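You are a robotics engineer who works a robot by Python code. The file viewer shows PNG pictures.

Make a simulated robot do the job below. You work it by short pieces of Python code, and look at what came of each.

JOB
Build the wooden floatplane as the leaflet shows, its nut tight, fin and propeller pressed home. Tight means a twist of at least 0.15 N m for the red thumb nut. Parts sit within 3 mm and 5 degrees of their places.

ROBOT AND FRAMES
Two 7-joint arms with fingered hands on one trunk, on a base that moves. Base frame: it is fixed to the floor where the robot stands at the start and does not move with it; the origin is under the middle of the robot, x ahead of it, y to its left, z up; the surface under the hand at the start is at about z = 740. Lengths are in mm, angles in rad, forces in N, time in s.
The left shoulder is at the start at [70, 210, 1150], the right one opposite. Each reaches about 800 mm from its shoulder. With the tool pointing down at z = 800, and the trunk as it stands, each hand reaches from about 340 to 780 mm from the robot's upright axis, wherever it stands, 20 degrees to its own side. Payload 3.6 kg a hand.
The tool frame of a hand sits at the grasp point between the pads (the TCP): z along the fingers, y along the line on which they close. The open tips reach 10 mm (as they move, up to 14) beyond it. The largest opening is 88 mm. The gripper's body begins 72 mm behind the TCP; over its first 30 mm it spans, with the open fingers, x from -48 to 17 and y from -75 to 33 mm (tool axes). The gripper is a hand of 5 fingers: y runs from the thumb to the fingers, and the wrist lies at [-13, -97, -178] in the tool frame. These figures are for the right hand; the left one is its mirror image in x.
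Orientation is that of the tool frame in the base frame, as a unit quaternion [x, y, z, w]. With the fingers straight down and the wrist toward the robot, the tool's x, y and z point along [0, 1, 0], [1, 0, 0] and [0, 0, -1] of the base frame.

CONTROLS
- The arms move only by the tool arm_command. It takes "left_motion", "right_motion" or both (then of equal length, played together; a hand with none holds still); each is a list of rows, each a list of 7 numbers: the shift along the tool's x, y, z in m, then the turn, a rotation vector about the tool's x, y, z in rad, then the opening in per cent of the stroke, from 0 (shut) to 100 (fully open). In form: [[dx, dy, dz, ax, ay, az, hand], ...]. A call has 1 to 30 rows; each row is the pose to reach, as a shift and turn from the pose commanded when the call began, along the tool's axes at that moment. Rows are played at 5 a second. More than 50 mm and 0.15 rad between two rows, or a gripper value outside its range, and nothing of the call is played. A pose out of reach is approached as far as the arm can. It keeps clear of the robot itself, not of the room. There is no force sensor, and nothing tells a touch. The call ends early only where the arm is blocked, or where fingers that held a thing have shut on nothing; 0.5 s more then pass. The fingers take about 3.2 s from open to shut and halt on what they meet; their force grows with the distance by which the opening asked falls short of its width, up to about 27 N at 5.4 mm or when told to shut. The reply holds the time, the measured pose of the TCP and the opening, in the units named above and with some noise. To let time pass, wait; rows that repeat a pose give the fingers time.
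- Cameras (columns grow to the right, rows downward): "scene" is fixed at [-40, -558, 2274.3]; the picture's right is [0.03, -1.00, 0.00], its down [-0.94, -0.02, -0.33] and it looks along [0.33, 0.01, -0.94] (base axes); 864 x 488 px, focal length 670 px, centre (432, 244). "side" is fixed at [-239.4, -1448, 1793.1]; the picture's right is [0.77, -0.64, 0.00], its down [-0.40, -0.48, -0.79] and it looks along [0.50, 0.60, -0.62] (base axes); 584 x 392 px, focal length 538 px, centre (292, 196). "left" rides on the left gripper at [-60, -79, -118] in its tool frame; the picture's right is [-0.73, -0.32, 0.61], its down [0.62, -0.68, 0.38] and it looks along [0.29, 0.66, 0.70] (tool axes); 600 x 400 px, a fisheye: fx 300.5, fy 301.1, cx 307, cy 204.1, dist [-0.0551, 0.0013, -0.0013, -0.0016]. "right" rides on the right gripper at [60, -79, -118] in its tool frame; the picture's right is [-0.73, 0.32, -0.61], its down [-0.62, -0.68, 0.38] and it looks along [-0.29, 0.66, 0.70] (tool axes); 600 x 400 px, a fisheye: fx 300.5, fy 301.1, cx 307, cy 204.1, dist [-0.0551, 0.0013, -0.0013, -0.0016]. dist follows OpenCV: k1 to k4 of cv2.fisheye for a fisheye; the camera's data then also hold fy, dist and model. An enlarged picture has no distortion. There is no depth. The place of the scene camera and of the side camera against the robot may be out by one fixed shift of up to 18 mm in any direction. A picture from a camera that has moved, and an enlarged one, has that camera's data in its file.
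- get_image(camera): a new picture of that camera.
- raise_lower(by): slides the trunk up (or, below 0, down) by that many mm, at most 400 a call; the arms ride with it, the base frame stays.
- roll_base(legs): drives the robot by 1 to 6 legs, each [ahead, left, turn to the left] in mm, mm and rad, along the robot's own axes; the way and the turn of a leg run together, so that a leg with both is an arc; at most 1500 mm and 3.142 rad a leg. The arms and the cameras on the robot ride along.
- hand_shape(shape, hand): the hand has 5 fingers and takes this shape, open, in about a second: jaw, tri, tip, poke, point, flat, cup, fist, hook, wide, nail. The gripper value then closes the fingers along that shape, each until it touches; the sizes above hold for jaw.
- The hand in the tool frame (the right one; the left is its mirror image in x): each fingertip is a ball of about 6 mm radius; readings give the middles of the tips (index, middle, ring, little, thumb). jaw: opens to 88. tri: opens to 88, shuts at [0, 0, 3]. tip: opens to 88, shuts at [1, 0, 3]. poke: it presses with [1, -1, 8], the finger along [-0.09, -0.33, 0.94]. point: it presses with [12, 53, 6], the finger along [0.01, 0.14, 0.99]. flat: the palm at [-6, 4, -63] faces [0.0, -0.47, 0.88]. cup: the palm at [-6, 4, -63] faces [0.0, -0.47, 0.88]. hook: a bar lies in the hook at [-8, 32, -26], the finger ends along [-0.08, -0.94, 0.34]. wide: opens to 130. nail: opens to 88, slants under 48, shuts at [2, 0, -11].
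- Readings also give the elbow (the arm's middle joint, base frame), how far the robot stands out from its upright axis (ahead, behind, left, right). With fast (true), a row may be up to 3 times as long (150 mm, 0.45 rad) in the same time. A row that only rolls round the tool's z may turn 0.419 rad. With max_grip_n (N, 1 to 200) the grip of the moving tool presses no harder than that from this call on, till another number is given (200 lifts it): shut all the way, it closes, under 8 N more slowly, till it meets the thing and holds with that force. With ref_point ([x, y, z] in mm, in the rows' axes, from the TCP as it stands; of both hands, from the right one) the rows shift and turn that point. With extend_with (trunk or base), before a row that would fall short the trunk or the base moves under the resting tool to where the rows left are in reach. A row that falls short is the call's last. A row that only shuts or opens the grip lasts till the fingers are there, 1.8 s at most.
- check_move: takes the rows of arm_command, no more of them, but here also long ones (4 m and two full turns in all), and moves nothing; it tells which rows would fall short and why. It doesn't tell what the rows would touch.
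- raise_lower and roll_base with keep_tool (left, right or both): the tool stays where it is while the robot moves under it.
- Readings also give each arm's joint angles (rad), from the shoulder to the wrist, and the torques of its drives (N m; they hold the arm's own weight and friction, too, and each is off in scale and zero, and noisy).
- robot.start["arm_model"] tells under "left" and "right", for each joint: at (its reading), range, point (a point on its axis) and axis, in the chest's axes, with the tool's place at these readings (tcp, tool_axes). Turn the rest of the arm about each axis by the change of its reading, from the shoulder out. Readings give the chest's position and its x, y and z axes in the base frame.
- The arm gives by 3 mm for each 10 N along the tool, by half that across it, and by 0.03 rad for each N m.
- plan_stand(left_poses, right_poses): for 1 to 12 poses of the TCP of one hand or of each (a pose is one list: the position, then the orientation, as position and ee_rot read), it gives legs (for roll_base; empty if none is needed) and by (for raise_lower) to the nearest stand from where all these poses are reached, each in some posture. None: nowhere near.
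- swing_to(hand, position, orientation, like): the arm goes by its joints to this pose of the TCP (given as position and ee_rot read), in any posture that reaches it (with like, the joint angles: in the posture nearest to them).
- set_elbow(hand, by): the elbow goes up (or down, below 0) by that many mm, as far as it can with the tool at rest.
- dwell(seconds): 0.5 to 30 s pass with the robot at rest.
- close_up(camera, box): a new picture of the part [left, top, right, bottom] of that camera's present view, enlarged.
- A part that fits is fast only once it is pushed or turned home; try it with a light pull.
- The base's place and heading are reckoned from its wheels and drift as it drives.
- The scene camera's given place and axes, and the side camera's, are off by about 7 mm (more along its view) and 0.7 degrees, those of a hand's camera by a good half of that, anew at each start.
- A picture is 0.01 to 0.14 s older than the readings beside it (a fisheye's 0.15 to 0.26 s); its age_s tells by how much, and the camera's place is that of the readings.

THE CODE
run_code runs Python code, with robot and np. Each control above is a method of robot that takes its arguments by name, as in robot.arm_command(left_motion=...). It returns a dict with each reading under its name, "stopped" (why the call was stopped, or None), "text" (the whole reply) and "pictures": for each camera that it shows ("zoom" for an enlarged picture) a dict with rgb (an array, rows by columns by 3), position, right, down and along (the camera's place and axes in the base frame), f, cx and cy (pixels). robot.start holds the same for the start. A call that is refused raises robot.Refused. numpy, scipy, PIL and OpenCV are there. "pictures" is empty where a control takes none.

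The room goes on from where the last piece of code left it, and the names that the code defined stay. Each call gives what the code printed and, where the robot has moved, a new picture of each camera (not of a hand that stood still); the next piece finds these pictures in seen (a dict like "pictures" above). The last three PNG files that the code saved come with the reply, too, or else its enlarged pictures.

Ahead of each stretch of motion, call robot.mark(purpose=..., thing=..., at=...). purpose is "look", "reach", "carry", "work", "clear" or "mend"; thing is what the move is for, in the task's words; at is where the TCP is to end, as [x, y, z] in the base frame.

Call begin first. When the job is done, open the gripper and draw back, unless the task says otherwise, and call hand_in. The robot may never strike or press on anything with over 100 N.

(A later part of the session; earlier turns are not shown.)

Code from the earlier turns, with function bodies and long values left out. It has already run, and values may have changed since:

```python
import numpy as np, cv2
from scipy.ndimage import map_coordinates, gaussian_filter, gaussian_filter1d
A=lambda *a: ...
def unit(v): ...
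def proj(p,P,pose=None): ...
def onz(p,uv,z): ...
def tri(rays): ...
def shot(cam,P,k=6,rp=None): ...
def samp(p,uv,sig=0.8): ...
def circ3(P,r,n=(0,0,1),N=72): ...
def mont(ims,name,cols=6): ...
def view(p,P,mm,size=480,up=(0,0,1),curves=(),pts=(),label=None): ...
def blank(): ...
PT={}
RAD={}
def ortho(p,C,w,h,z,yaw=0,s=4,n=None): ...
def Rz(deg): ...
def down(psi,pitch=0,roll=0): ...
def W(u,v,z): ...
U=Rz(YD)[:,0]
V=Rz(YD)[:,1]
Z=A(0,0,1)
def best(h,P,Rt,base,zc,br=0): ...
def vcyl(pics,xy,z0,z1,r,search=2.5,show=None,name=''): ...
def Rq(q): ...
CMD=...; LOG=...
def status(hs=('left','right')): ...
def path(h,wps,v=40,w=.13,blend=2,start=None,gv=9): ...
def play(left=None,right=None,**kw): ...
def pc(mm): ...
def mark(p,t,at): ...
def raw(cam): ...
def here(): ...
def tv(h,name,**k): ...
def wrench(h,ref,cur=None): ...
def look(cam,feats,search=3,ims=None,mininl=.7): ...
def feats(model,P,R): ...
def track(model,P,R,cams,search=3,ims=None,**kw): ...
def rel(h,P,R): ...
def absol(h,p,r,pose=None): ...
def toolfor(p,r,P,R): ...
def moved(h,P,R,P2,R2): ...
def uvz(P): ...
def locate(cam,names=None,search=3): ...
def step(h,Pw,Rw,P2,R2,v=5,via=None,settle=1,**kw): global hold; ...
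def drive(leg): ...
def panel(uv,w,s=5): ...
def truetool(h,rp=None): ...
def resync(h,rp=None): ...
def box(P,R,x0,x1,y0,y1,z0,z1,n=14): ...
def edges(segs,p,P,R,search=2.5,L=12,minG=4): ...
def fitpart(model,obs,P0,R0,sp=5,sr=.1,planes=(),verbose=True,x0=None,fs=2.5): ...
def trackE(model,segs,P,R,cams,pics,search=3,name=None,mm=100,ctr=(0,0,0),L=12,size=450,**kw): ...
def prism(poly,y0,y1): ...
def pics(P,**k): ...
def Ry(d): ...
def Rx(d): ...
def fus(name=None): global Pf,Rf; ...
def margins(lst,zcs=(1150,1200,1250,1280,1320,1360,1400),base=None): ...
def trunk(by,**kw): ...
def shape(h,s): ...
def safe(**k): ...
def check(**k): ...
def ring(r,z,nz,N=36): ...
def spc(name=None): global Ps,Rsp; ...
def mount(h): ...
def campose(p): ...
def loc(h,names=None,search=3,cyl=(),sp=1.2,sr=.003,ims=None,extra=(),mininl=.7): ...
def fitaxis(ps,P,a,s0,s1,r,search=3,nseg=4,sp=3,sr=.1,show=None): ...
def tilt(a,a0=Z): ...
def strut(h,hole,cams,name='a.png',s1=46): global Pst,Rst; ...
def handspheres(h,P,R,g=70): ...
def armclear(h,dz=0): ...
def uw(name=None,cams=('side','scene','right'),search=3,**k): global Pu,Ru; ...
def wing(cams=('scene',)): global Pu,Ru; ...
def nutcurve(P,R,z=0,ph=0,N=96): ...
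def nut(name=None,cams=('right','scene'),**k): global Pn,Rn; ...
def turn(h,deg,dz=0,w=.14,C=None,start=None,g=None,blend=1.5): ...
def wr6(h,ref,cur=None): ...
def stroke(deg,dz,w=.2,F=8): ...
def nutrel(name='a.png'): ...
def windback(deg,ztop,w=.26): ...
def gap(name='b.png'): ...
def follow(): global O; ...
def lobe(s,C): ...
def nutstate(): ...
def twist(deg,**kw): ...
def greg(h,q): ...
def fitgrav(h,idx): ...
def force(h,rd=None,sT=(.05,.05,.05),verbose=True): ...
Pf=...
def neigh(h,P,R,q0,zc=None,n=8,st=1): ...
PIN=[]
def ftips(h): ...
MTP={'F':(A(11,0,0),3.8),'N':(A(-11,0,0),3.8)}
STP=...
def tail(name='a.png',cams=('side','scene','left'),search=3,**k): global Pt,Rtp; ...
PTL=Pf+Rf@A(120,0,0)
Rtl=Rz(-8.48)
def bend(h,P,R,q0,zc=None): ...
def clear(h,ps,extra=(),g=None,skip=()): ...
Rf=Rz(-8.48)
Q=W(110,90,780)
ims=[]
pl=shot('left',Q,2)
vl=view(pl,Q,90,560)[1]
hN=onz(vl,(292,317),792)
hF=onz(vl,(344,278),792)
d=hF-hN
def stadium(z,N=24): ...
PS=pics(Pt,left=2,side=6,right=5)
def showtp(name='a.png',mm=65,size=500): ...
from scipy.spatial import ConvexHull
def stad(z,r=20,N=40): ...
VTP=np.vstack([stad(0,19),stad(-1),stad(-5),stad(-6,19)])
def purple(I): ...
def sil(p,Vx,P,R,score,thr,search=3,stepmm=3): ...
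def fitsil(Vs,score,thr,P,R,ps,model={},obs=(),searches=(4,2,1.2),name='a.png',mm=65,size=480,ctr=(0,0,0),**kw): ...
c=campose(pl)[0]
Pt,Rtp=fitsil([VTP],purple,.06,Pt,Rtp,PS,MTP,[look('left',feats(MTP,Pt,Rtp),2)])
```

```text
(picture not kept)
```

```python
loc('right')
T,R=CMD['left'][:2];C=T+R@A(10,-50,-80)
grid=[A([T+R@A(x,y,z) for y in range(-110,-29,10) for z in (-97,)]) for x in(0,13,26)]
ims=[view(shot(c,C,k),C,100,640,curves=grid,pts=[T+R@A(13,-70,-97),T],label=c)[0] for c,k in(('right',1.2),('side',5))]
mont(ims,'a.png');blank()
print(R.T@(campose(raw('right'))[0]-T),uvz(campose(raw('right'))[0]))
print([ (l['clock'],l['left_width'],l['left_fingertips']) for l in LOG if 'left_fingertips' in l and 30<l['left_width']<60][::8])
```

```text
right loc [ 0.18 -0.59 -0.62] [ 0.05  0.06 -0.01] res 0.28 head hoF hoN uL uR udR
[-388.79 -244.64 -131.92] [-112.85 -400.71 1001.67]
[(43.2, 32.5, [[-5.7, 23.7, 3.0], [10.2, 24.2, 2.9], [22.7, 24.6, -0.2], [34.6, 33.5, -10.3], [-0.8, -25.6, 2.2]]), (76.4, 48.4, [[-7.4, 29.7, 3.8], [7.5, 30.4, 2.6], [21.0, -5.3, -46.5], [31.6, -6.6, -54.8], [0.7, -30.9, 3.2]]), (126.9, 52.9, [[-7.2, 32.8, 4.5], [7.1, 32.7, 4.3], [19.8, -5.4, -50.9], [30.3, -7.5, -56.7], [-0.3, -32.7, 2.4]]), (180.0, 46.3, [[-6.8, 29.2, 3.8], [6.7, 29.4, 2.6], [21.7, -6.0, -47.2], [30.2, -7.0, -51.6], [0.5, -29.9, 3.2]]), (257.7, 55.5, [[-7.4, 34.6, 3.7], [7.6, 34.4, 3.4], [21.3, -5.8, -45.6], [30.8, -6.2, -53.0], [-0.2, -34.3, 2.6]])]
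at 273 s; pictures: a.png, z.png
```

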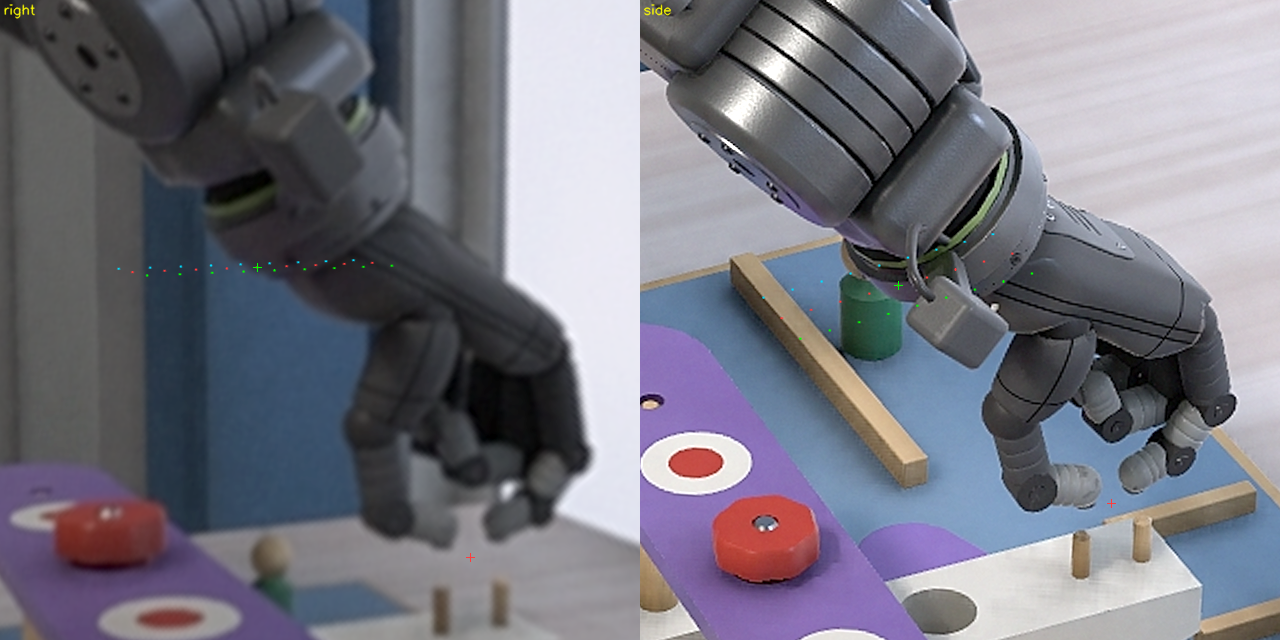

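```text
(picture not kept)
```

```python
yaw=lambda R:np.degrees(np.arctan2(R[1,0],R[0,0]))
def gtp():
    Rg=down(yaw(Rtp),-5);return Pt+Rtp@A(0,28,-3.6)-Rg@A(0,-.4,3.2),Rg
G,Rg=gtp();print(uvz(G));print(best('left',G,Rg,here(),1180))
T,R=CMD['left'][:2];H=G+A(0,0,34)
ps=path('left',[(T+V*45+A(0,0,8),down(2,-3),None,20),(H+A(0,0,25),Rg,None,22),(H,Rg,None,12)])
clear('left',ps,g=30)
mark('mend','tailplane',G);safe(left=ps);shape('left','tri')
loc('left');PS=pics(Pt,left=1.6,side=6,right=5,scene=6)
Pt,Rtp=fitsil([VTP],purple,.06,Pt,Rtp,PS[:1],MTP,[look('left',feats(MTP,Pt,Rtp),3)],name=None,sp=A(.01,.01,.01),sr=.001);
T,R=CMD['left'][:2];tips=ftips('left')[[0,1,4]]
mont([view(p,T,75,500,curves=[Pt+stadium(0)@Rtp.T],pts=tips,label=p['cam'])[0] for p in pics(T,left=1.5,side=6,right=3)],'a.png');blank()
```

```text
[106.24  98.19 789.74]
(np.float64(0.5731595893011507), array([ 1.38,  1.06, -1.99,  1.69,  0.71, -0.82,  1.45]), array([234.47, 467.22, -43.95]))
clear {'uw': (25.5, 9, 6), 'fus': (35.2, 0, 7), 'pins': (19.8, 0, 7)}
check 10 every row is in reach
left P [ 552.2  -238.41  824.25] ypr [11.68 -4.99 -0.22] err [0.89 0.49 0.51] [-0.21 -0.05  0.26] w 0.0 q [ 1.55  1.1  -2.12  1.77  0.77 -0.83  1.46] zc 1180.7 t 275.8
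tri 82.3 [[-7.3, 48.4, 3.2], [7.5, 47.3, 3.9], [21.2, -6.2, -48.3], [30.9, -5.9, -54.1], [-0.4, -48.4, 2.4]]
left sees no marks
left F[-0.46 -0.43  0.01] N[-0.23 -0.39  0.  ]
part P [ 556.22 -266.45  790.38] yaw,pitch,roll [11.39  1.71 -0.25] holes 0.42 edges 53/72 sd [0.01 0.01 0.01] [0.11 0.16 0.06]
at 277 s; pictures: scene, left, side, a.png, z.png
```

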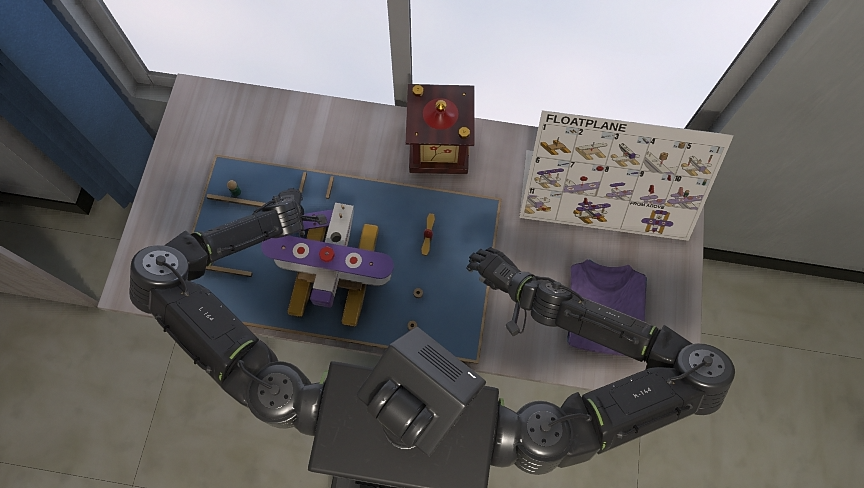

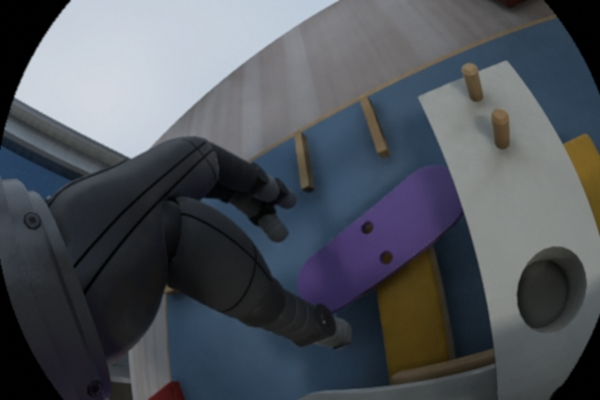

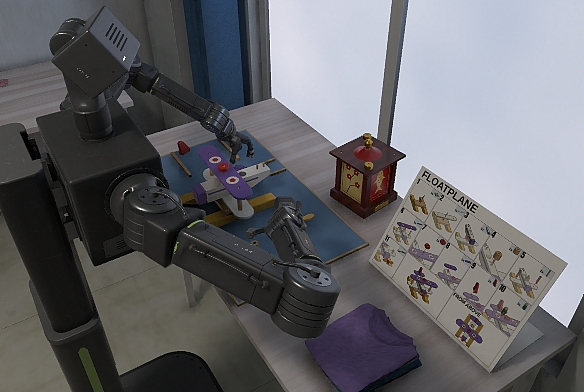

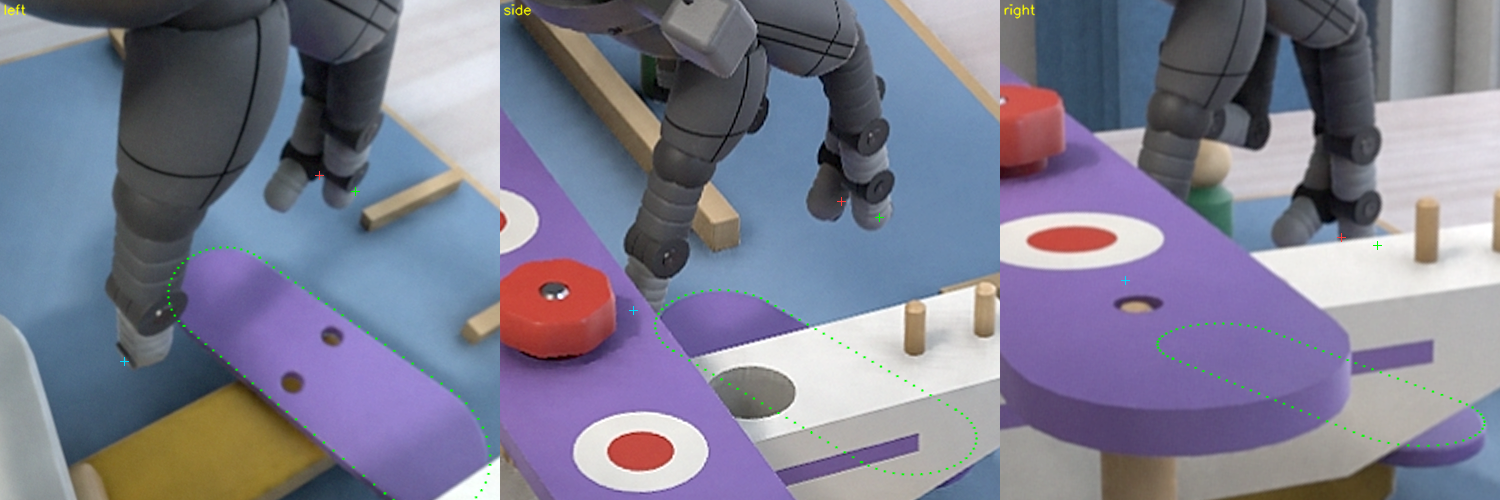

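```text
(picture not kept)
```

```python
Rtp=Rz(11.44)
for k in MTP: PT['t'+k]=Pt+Rtp@MTP[k][0];RAD['t'+k]=3.8
CY=[(p,853,864,3.) for p in PIN]
loc('left',['tF','tN','aC'],cyl=CY,sp=2)
G,Rg=gtp();print(G-CMD['left'][0])
force('left')
ps=path('left',[(G+A(0,0,8),Rg,pc(60),9),(G,Rg,pc(54),4)])
safe(left=ps+[ps[-1]]);force('left')
loc('left',['tF','tN'],cyl=CY,sp=1.5)
T,R=CMD['left'][:2];tips=ftips('left')[[0,1,4]];print((tips-Pt)@Rtp)
mont([view(p,T,45,500,curves=[Pt+stadium(0)@Rtp.T],pts=tips,label=p['cam'])[0] for p in pics(T,left=2.5)]+[view(p,T+R@A(10,-65,-97),60,500,label=p['cam'])[0] for p in pics(T+R@A(10,-65,-97),side=6,right=3)],'a.png');blank()
```

```text
left loc [ 0.73  0.89 -1.3 ] [-0.22 -0.    0.18] res 0.25 tF tN cyl cyl
[ -0.72  -0.86 -32.51]
on left hand: F(u,v,z) [ 0.26 -0.18  0.37] T [-0.    0.01  0.02] sd [0.74 0.35 1.04 0.04]
check 9 every row is in reach
left P [ 550.7  -240.91  790.45] ypr [11.22 -5.03  0.18] err [-0.63 -2.03  0.52] [ 0.17  0.07 -0.24] w 53.6 q [ 1.48  1.04 -2.13  1.7   0.7  -0.78  1.52] zc 1182.1 t 278.8
on left hand: F(u,v,z) [-1.51  0.01  2.51] T [-0.01 -0.01  0.  ] sd [0.78 0.34 1.12 0.04]
left loc [-0.44 -0.49  1.45] [-0.1  -0.04  0.01] res 0.15 tF tN cyl cyl
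[[ 31.73  20.61  -4.04]
 [ 32.99  34.6   -5.68]
 [-32.56  27.3    1.15]]
at 279 s; pictures: scene, left, side, a.png, z.png
```

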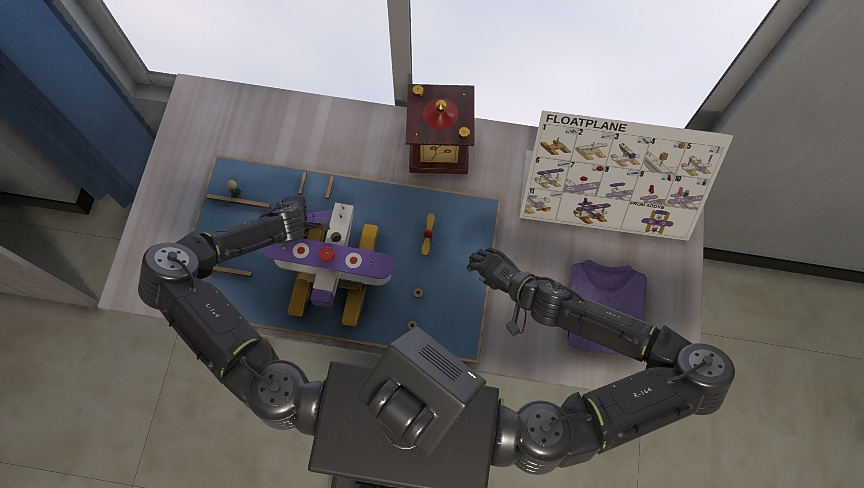

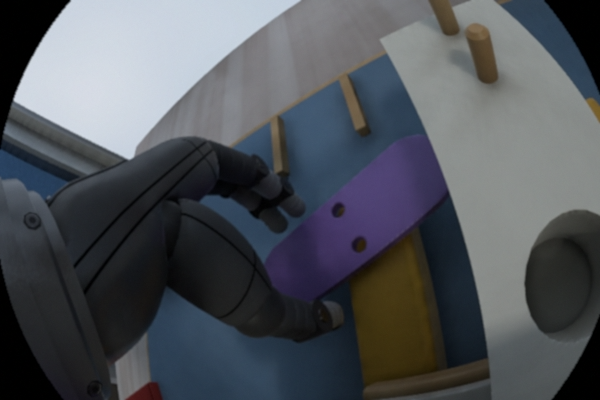

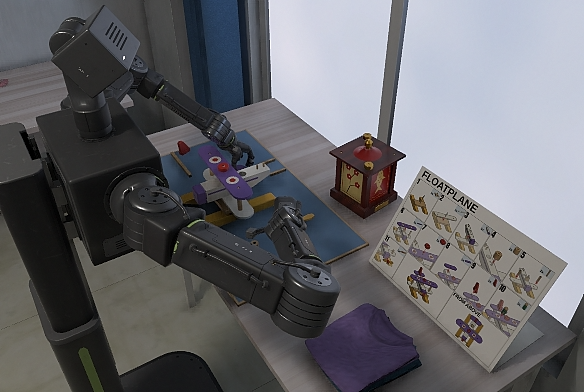

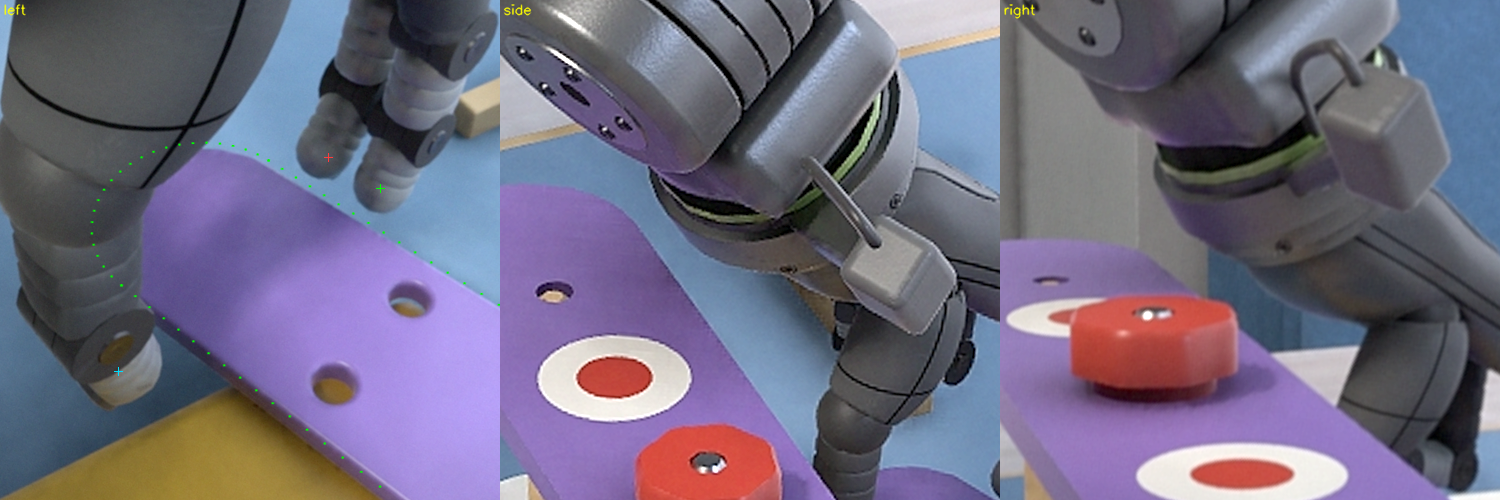

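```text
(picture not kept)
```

```python
T,R=CMD['left'][:2];R2=down(11.44,-3)
ps=path('left',[(T+A(0,0,-2.3)+Rtp@A(.1,.8,0),R2,pc(47),1.5)],blend=1)
play(left=ps+[(ps[-1][0],R2,0)]*2,max_grip_n=10)
tips=ftips('left')[[0,1,4]];print((tips-Pt)@Rtp)
loc('left',[],cyl=CY,sp=1.)
T,R=CMD['left'][:2]
Pt,Rtp=fitsil([VTP],purple,.06,Pt,Rtp,pics(Pt,left=1.6,scene=6,right=5),MTP,[look('left',feats(MTP,Pt,Rtp),3)],name='b.png')
mont([view(p,T,45,500,curves=[Pt+stadium(0)@Rtp.T],pts=tips,label=p['cam'])[0] for p in pics(T,left=2.5)],'a.png');blank();print(rel('left',Pt,Rtp)[0]);force('left')
```

```text
left P [ 549.9  -238.5   789.95] ypr [11.13 -2.96  0.54] err [-0.93  0.05  0.86] [ 0.53  0.07 -0.33] w 35.5 q [ 1.45  1.05 -2.12  1.72  0.61 -0.79  1.58] zc 1182.1 t 281.4
[[ 23.65  21.41  -5.72]
 [ 24.27  35.51  -5.36]
 [-23.85  28.51  -2.53]]
left loc [-0.01 -0.02 -0.  ] [ 0. -0. -0.] res 0.0 cyl
left F[ 0.44 -0.15  0.  ] N[ 0.66 -0.17  0.  ]
part P [ 555.45 -267.21  793.02] yaw,pitch,roll [14.01  1.04  3.38] holes 0.77 edges 48/86 sd [0.15 0.13 0.31] [0.28 0.33 0.2 ]
[-28.99  -1.35  -3.87]
on left hand: F(u,v,z) [ 0.24 -0.11 -0.  ] T [-0.01 -0.    0.01] sd [0.81 0.34 1.13 0.04]
at 281 s; pictures: scene, left, side, b.png, a.png, z.png
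```

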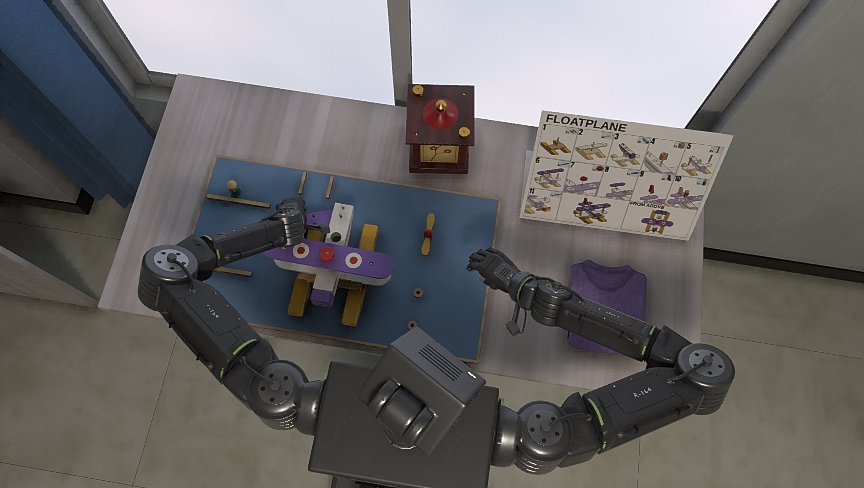

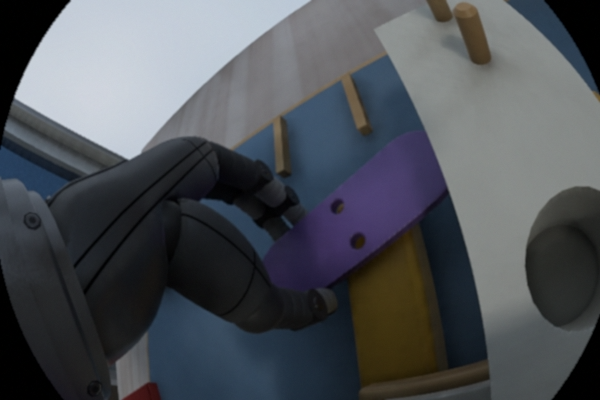

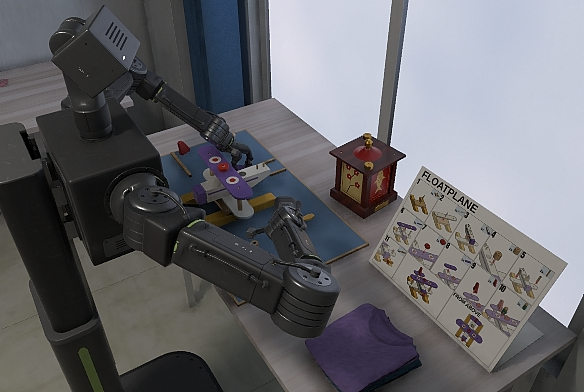

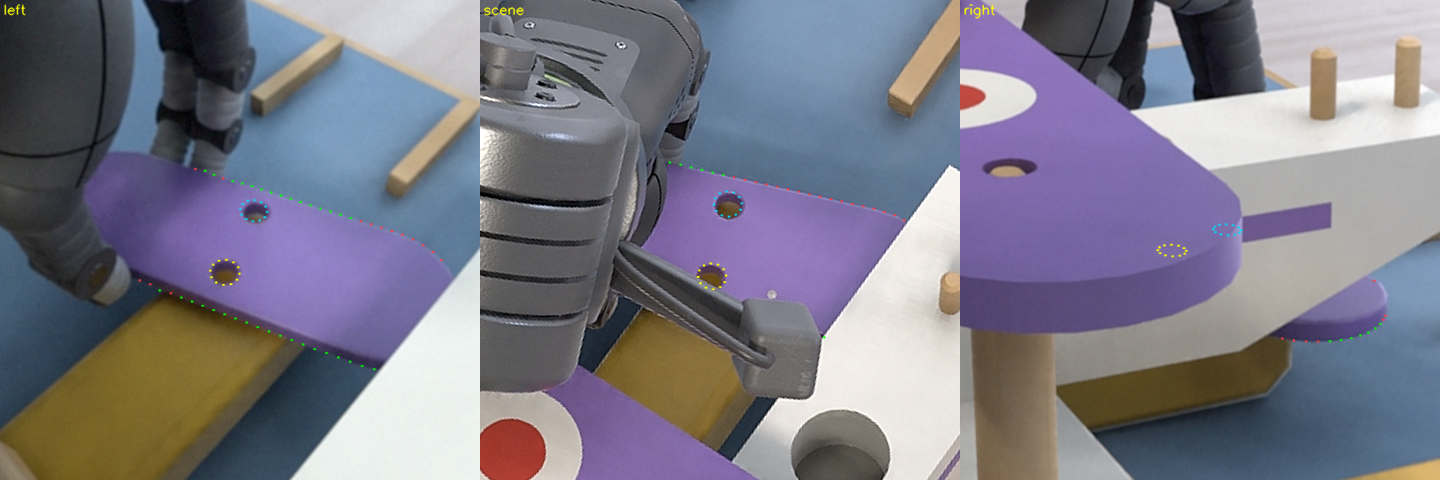

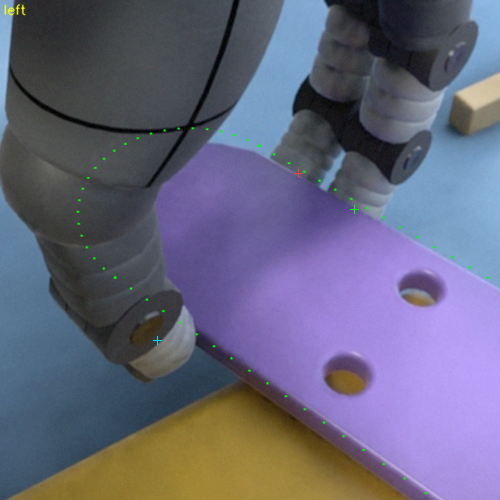

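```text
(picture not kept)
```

```python
Pt=A(556.2,-266.4,790.6);Rtp=Rz(11.44)
oL=look('left',feats(MTP,Pt,Rtp),3);oS=look('scene',feats(MTP,Pt,Rtp),3,mininl=.5)
for k in oS:
    if k in oL: print(k,tri([oL[k][:2],oS[k][:2]]))
print(np.linalg.norm(oL['F'][2]-oL['N'][2]))
Pt=(oL['F'][2]+oL['N'][2])/2;d=oL['F'][2]-oL['N'][2];a=np.arctan2(d[1],d[0]);print(Pt,np.degrees(a))
mont([ortho(shot(c,Pt,k),Pt,140,60,Pt[2],yaw=a,s=9) for c,k in(('left',1.6),('scene',6))],'a.png',1);blank()
```

```text
left F[ 0.31 -0.28  0.  ] N[ 0.64 -0.27  0.  ]
scene F[-0.41 -0.57  0.  ] N[-0.42 -0.55  0.  ]
F (array([ 565.8 , -265.29,  792.72]), array([0.13, 0.13]))
N (array([ 544.27, -269.81,  793.49]), array([0.41, 0.41]))
21.672548898620878
[ 556.67 -266.68  790.6 ] 11.576117509935301
at 281 s; pictures: a.png, z.png
```

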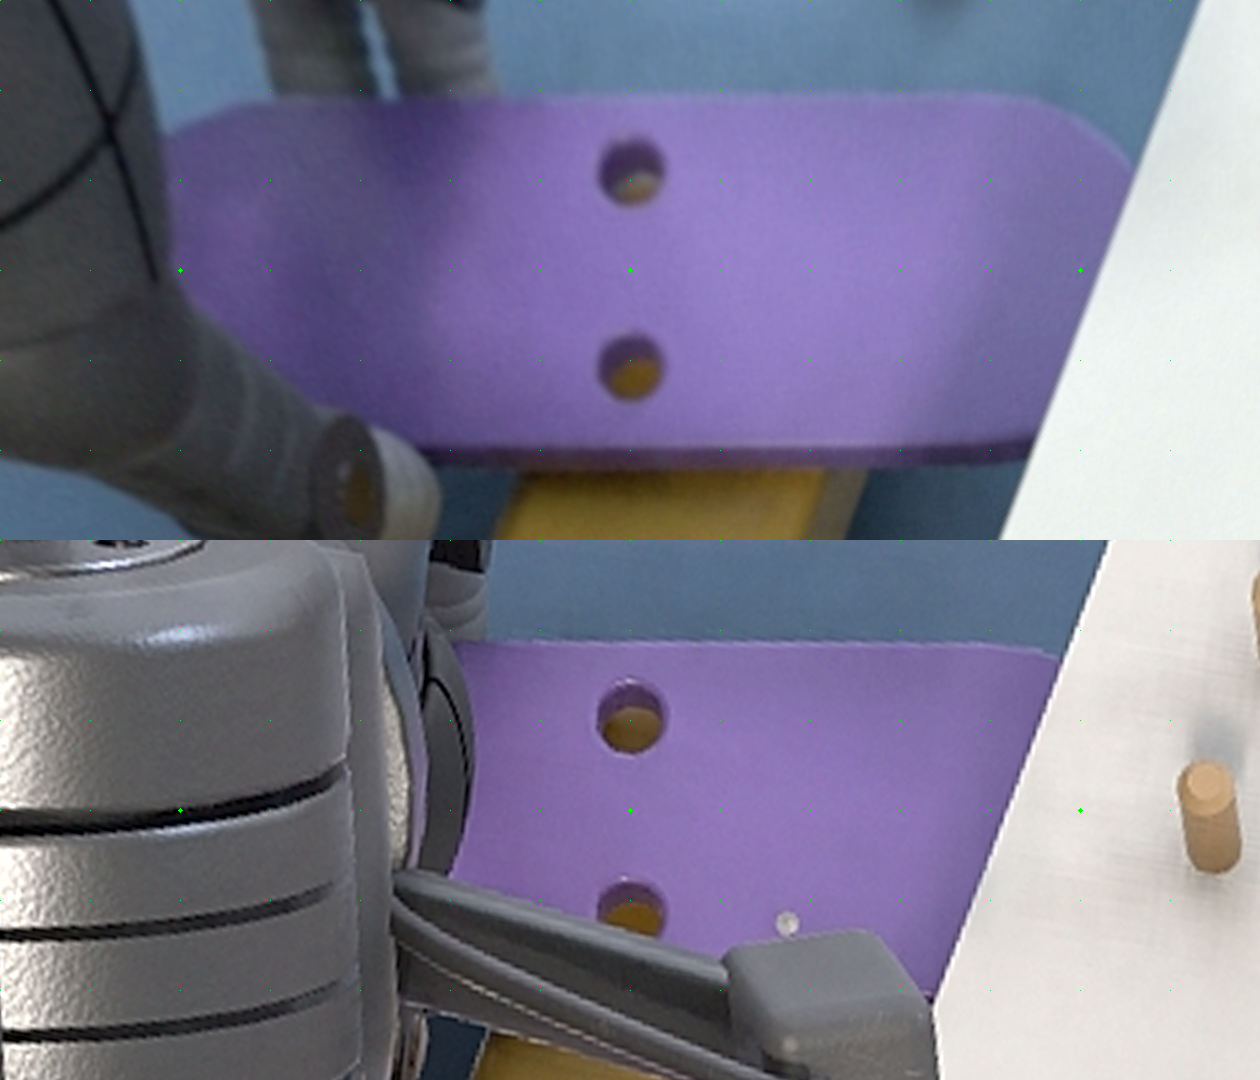

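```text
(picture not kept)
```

```python
Pt=A(555.8,-267.0,790.4);Rtp=Rz(11.5);hold=rel('left',Pt,Rtp);print(hold[0])
T0,R0=CMD['left'][:2];T,R=toolfor(*hold,PTL+A(0,0,23),Rtl)
ps=path('left',[(T0+A(0,0,8)+V*2,None,None,5),(T0+A(0,0,22)+V*24+U*3,None,None,12),(T0+A(0,0,98)+V*24+U*10,R,None,18),(T+A(0,0,6),R,None,18),(T,R,None,6)])
clear('left',ps,extra=[((-68,0,0),20)],g=40)
mark('carry','tailplane',T);safe(left=ps+[ps[-1]])
loc('left',['head','aC','hoF','hoN'],search=4,sp=2);Pt,Rtp=absol('left',*hold)
def holes(model,P,R,cams=('left','side','scene','right'),search=3):
    o={c:look(c,feats(model,P,R),search,mininl=.6) for c in cams}
    for k in model:
        rs=[v[k][:2] for v in o.values() if k in v]
        if len(rs)>1: X,e=tri(rs);print(k,Rf.T@(X-Pf),e)
    return list(o.values())
ob=holes(MTP,Pt,Rtp);PS=pics(Pt,left=1.6,side=6,scene=6,right=4);showtp(size=450);blank()
```

```text
[-28.85  -0.82  -1.27]
clear {'uw': (0.0, 0, 2), 'nut': (20.9, 0, 5), 'fus': (0.1, 1, 8), 'flL': (-8.4, 0, 8), 'pins': (-1.6, 12, 8), 'mat': (17.1, 0, 8)}
check 18 every row is in reach
left P [ 555.89 -313.52  877.85] ypr [-8.69 -3.17  0.01] err [-1.57 -1.53 -0.44] [ 0.03  0.17 -0.15] w 35.3 q [ 1.62  1.05 -2.04  1.86  0.88 -0.81  1.15] zc 1182.1 t 285.3
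left loc [-0.77 -0.72  0.82] [ 0.03 -0.03 -0.12] res 0.01 head aC
left F[ 0.56 -0.59 -0.  ] N[ 0.85 -0.83  0.  ]
side F[-0.34 -3.57 -0.  ] N[ 0.01 -3.51 -0.  ]
scene F[ 0.59 -0.97 -0.  ] N[ 0.78 -1.26 -0.  ]
right F[-1.23 -4.14 -0.  ] N[-0.4  -3.96 -0.  ]
F [131.88  -1.33  28.28] [0.4  0.62 0.22 0.44]
N [110.02  -1.55  28.45] [0.4  0.54 0.22 0.49]
at 285 s; pictures: scene, left, side, a.png, z.png
```

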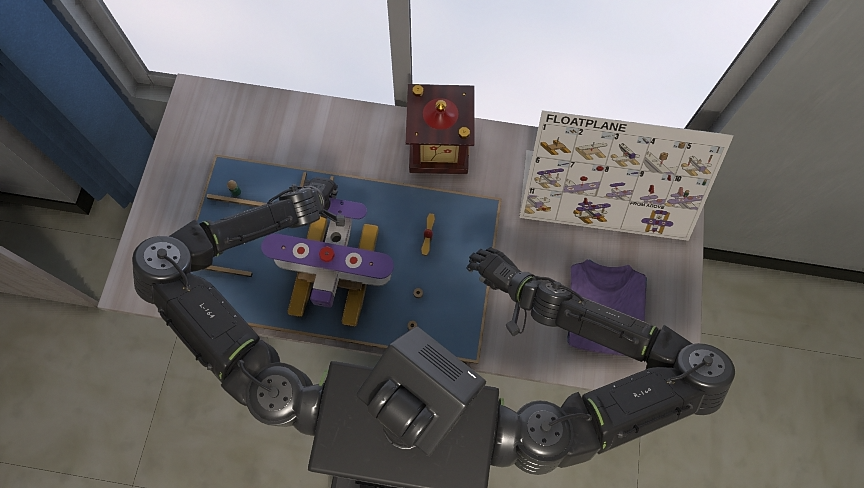

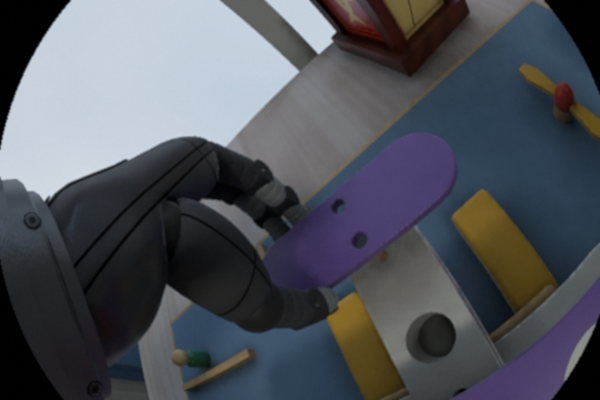

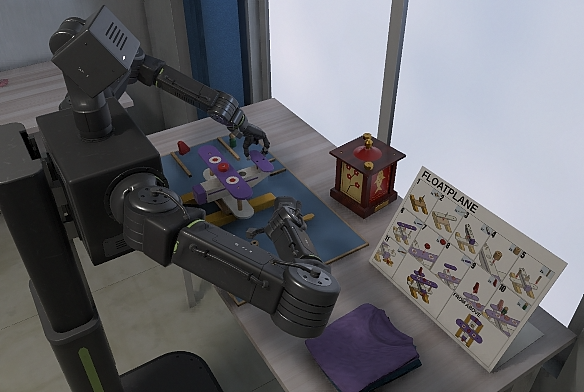

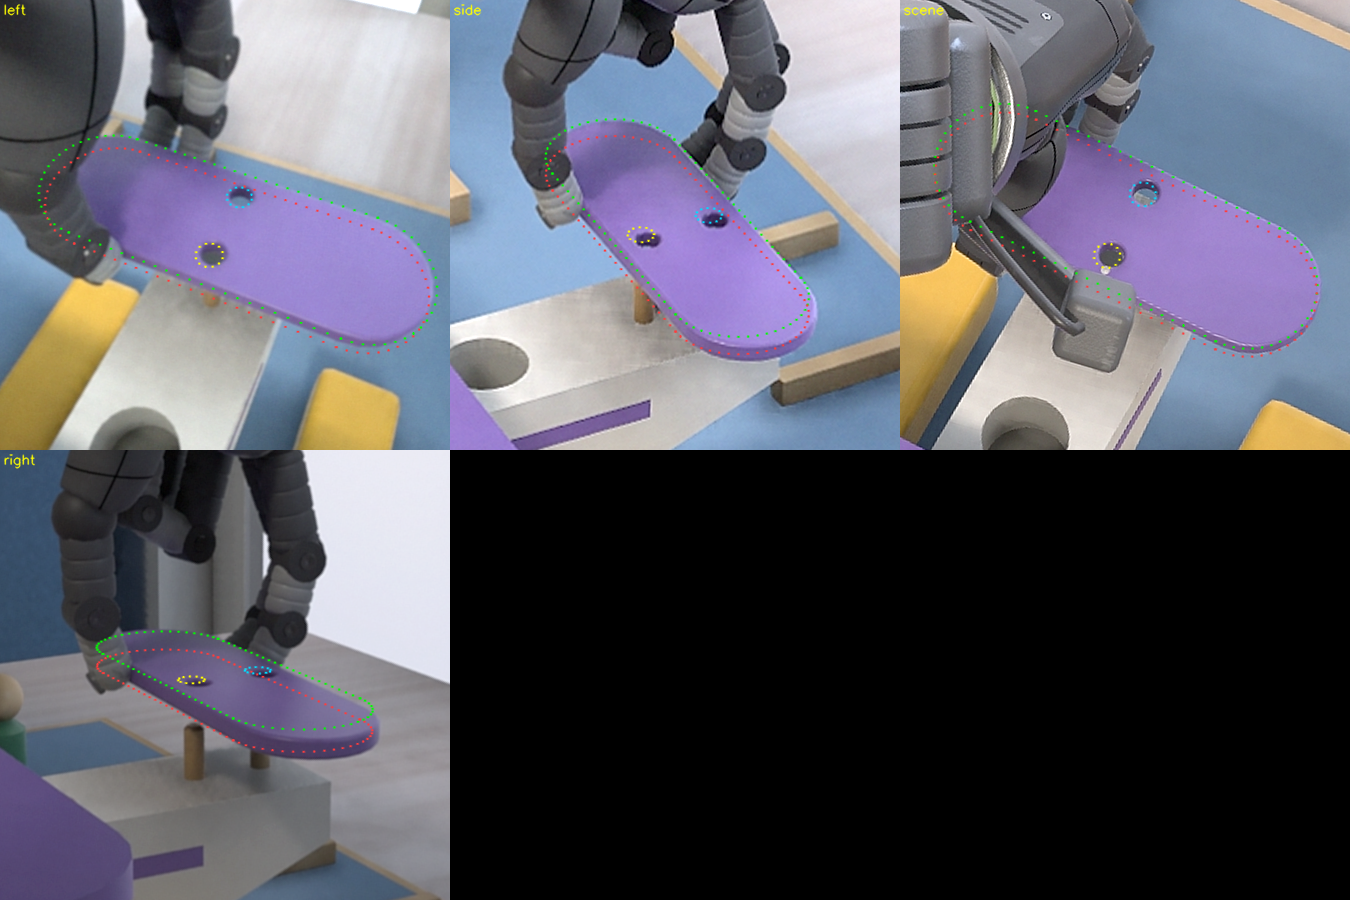

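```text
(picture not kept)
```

```python
def stad(z,r=0,N=9):
    t=np.linspace(0,np.pi,N);a=np.stack([(19.2-r)*np.cos(t),41+(19-r)*np.sin(t),z+0*t],1);a=np.vstack([a,[-20+r,0,z]]);return np.vstack([a,a*A(-1,-1,1)])
VTP=np.vstack([stad(0,1,19),stad(-1,0,19),stad(-5,0,19),stad(-6,1,19)])
Pt=Pf+Rf@A(120.95,-1.44,28.35);Rtp=Rz(-7.9)@Rx(2)
ob=holes(MTP,Pt,Rtp,search=1.5)
Pt,Rtp=fitsil([VTP],purple,.06,Pt,Rtp,PS,MTP,ob,name='a.png',size=400)
print(Rf.T@(Pt-Pf))
for i,(z0,z1) in enumerate(((852,859),(851.5,855))):
    xy=vcyl(pics(A(*PIN[i],856),side=6,right=6) if i==0 else pics(A(*PIN[i],856),right=6),PIN[i],z0,z1,3,1.5);print(Rf.T@(A(*xy,850.5)-Pf))
blank()
```

```text
left F[0.08 0.32 0.01] N[0.18 0.41 0.02]
side F[-0.67 -0.98 -0.04] N[-0.2  -0.65 -0.02]
scene F[-0.34 -0.07 -0.  ] N[-0.13 -0.07 -0.  ]
right F[0.58 0.76 0.03] N[1.37 1.37 0.05]
F [131.84  -1.35  28.24] [0.39 0.58 0.18 0.4 ]
N [110.02  -1.56  28.46] [0.41 0.51 0.23 0.48]
part P [ 552.95 -341.92  879.2 ] yaw,pitch,roll [-7.43 -1.26  2.32] holes 0.93 edges 150/268 sd [0.03 0.04 0.05] [0.06 0.12 0.06]
[120.73  -1.43  28.68]
Traceback (most recent call last):
  File "code132", line 9, in <module>
    xy=vcyl(pics(A(*PIN[i],856),side=6,right=6) if i==0 else pics(A(*PIN[i],856),right=6),PIN[i],z0,z1,3,1.5);print(Rf.T@(A(*xy,850.5)-Pf))
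            ~~~~^^^^^^^^^^^^^^^^^^^^^^^^^^^^^^^
ValueError: operands could not be broadcast together with shapes (4,) (3,)
at 285 s; pictures: a.png
```

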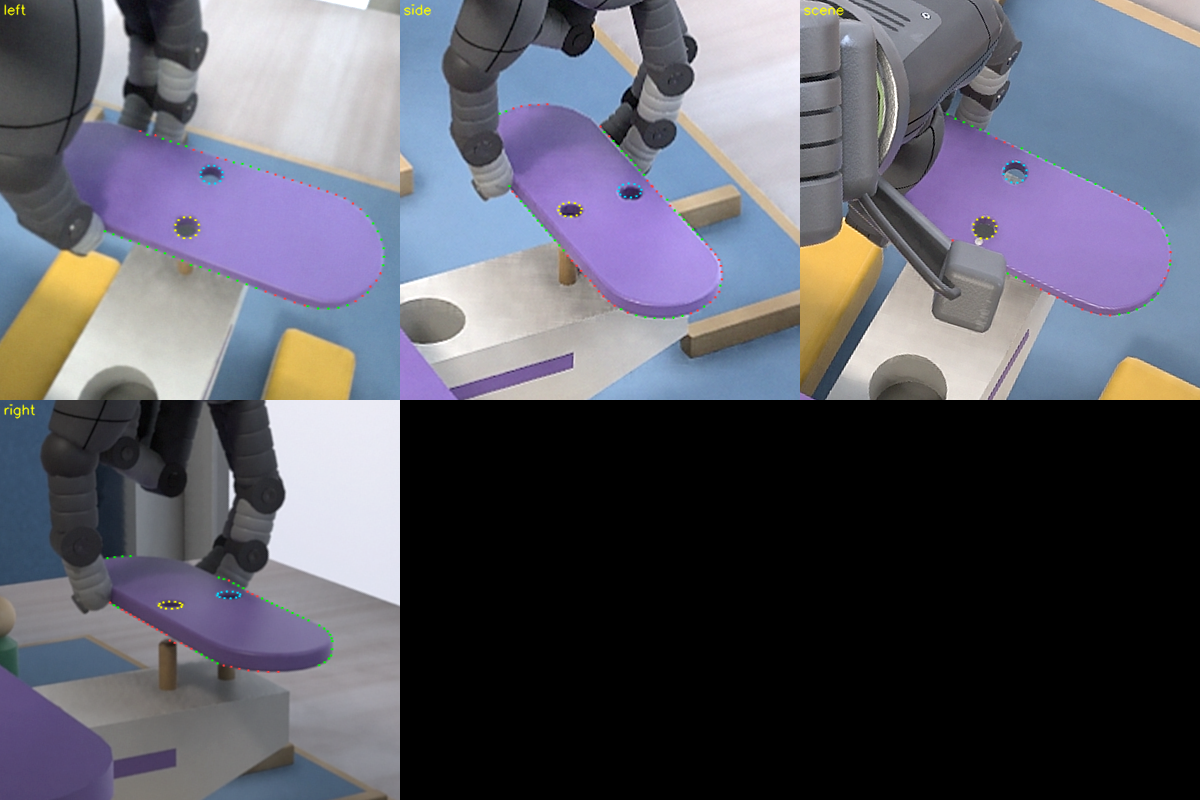

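```python
Pt=Pf+Rf@A(120.8,-1.5,28.6);Rtp=Rz(-7.85)@Ry(-.4)@Rx(2.3)
mark('carry','tailplane',CMD['left'][0]-A(0,0,21))
Pt,Rtp=step('left',Pt,Rtp,PTL+A(0,0,11),Rtl,v=2.5,via=(0,0,6.5));force('left')
loc('left',['head','aC','hoF','hoN'],search=4,sp=1);Pt,Rtp=absol('left',*hold)
ob=holes(MTP,Pt,Rtp,search=1.5)
mont([view(p,Pt,35,400,label=p['cam'])[0] for p in pics(Pt,left=3,side=6,scene=6,right=6)],'a.png');blank()
```

```text
left P [ 555.8  -311.42  865.35] ypr [-9.48 -3.42 -1.91] err [-0.65 -0.24 -1.05] [ 0.38  0.03 -0.08] w 35.2 q [ 1.59  1.06 -2.04  1.84  0.89 -0.75  1.13] zc 1182.1 t 288.0
on left hand: F(u,v,z) [ 0.95 -0.88  1.59] T [0.01 0.01 0.03] sd [0.74 0.44 0.98 0.04]
left loc [-0.88 -0.19  0.3 ] [ 0.07 -0.02 -0.  ] res 0.01 head aC
left N[2.94 2.02 0.  ]
side 
scene F[1.75 1.68 0.  ] N[1.85 1.59 0.  ]
right 
N [107.28   0.42  23.69] [0.22 0.22]
at 288 s; pictures: scene, left, side, a.png, z.png
```

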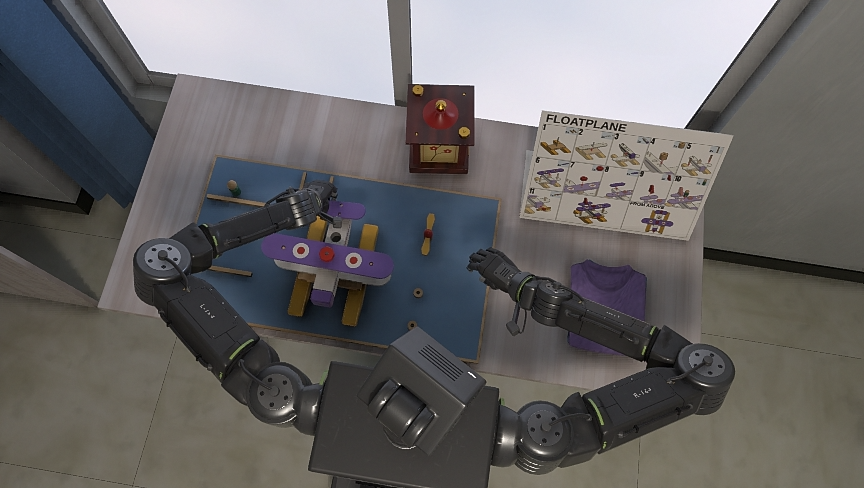

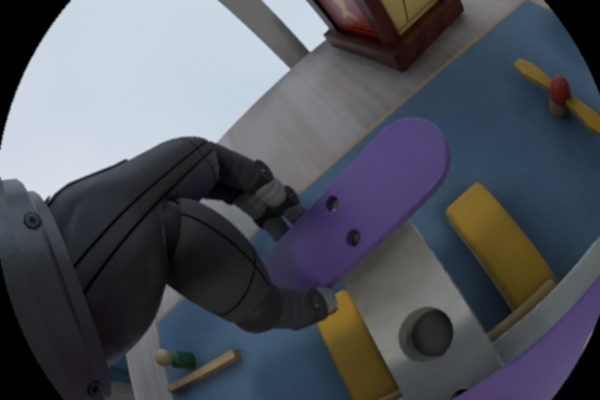

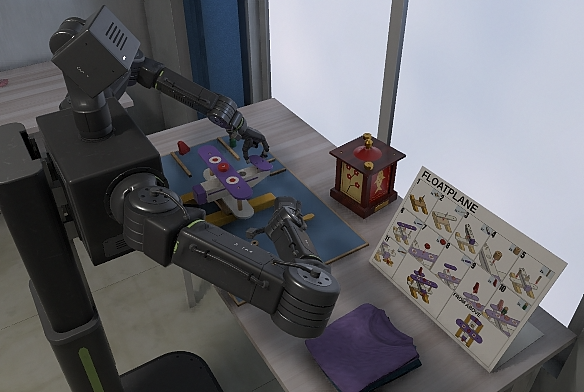

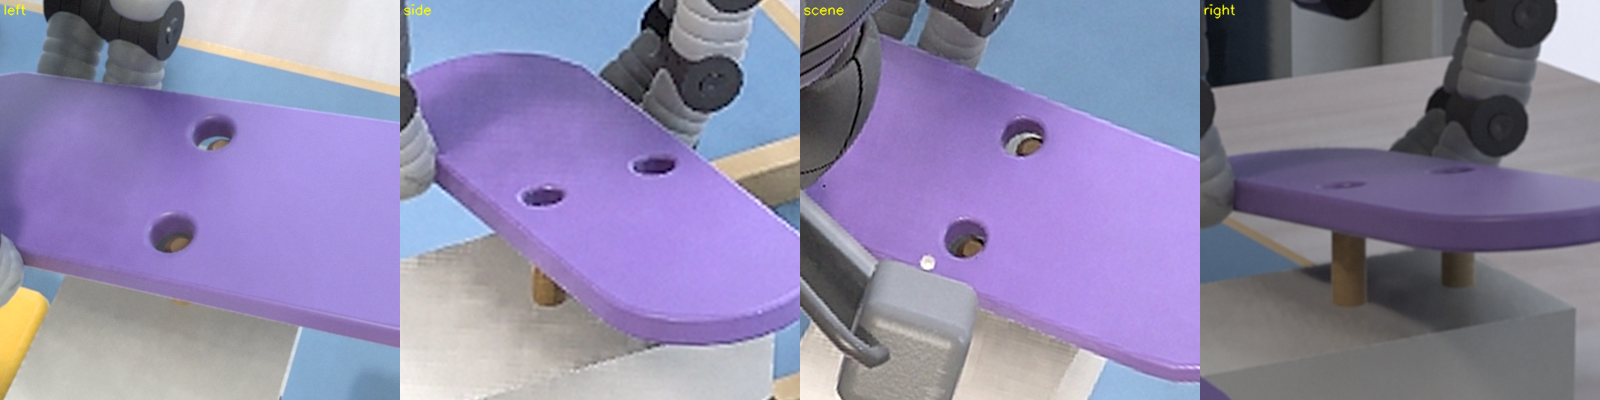

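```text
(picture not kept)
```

```python
wing();print(look('scene',{'C':(Pf+Rf@A(58,0,0),12.8,Z)}).keys(),look('side',{'C':(Pf+Rf@A(58,0,0),12.8,Z)}).keys(),PT['aC'],Pf+Rf@A(58,0,0))
Pt=Pf+Rf@A(119,1,22.5);Rtp=Rz(-8.4)@Rx(-11)
ob=holes(MTP,Pt,Rtp,search=2.5);PS=pics(Pt,left=1.6,side=6,scene=6,right=4)
Pt,Rtp=fitsil([VTP],purple,.06,Pt,Rtp,PS,MTP,ob,name='a.png',size=400)
print(Rf.T@(Pt-Pf),'bottom',Rf.T@(Pt+Rtp@A(0,0,-6)-Pf))
for i,(z0,z1) in enumerate(((852,857),(851.5,855))):
    xy=vcyl(pics(A(*PIN[i][:2],856),side=6,right=6) if i==0 else pics(A(*PIN[i][:2],856),right=6),PIN[i],z0,z1,3,1.5);print(Rf.T@(A(*xy,850.5)-Pf))
mont([view(p,Pt,22,520,curves=[circ3(A(*PIN[0][:2],866.5),1.7,Z,12),circ3(A(*PIN[1][:2],866.5),1.7,Z,12)]+[circ3(Pt+Rtp@(MTP[k][0]+A(0,0,-6)),3.5,Rtp[:,2],16) for k in MTP]+[circ3(A(*PIN[0][:2],850.5),3,Z,12)],label=p['cam'])[0] for p in pics(Pt,left=5,side=6,scene=6)],'b.png');blank()
```

```text
scene L[-0.11 -0.02  0.  ] Rt[-0.02 -0.04  0.  ] dL[-0.03 -0.01  0.  ] dR[ 0.   -0.01  0.  ]
part P [ 433.51 -321.45  887.  ] yaw,pitch,roll [-9.12  0.   -0.  ] holes 0.03 edges 0/0 sd [0.04 0.04 0.02] [0.01 0.01 0.03]
[  0.39   0.79 887.  ]
scene C[-0.06 -0.21  0.  ]
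side C[ 0.15 -0.34  0.  ]
dict_keys(['C']) dict_keys(['C']) [ 491.11 -331.26  850.62] [ 491.11 -331.26  850.52]
left F[ 0.   -0.26  0.05] N[ 0.33 -0.22  0.03]
side F[-1.53 -3.42  0.7 ] N[-1.27 -3.24  0.66]
scene F[-0.55 -0.41  0.09] N[-0.32 -0.57  0.12]
right 
F [130.74   0.96  20.73] [0.55 0.22 0.45]
N [108.9    0.97  20.68] [0.48 0.1  0.4 ]
part P [ 552.2  -339.55  871.54] yaw,pitch,roll [-7.79 -0.17 -9.32] holes 0.55 edges 142/269 sd [0.04 0.04 0.04] [0.05 0.1  0.07]
[119.65   0.8   21.02] bottom [119.68  -0.17  15.1 ]
 [ 557.12 -319.3 ] res [-0.45  0.45] r [3.35 3.2 ]
[121.52  21.56  -0.02]
 [ 563.53 -342.1 ] res [-0.] r [2.82]
[131.23  -0.05  -0.02]
at 288 s; pictures: a.png, b.png, z.png
```

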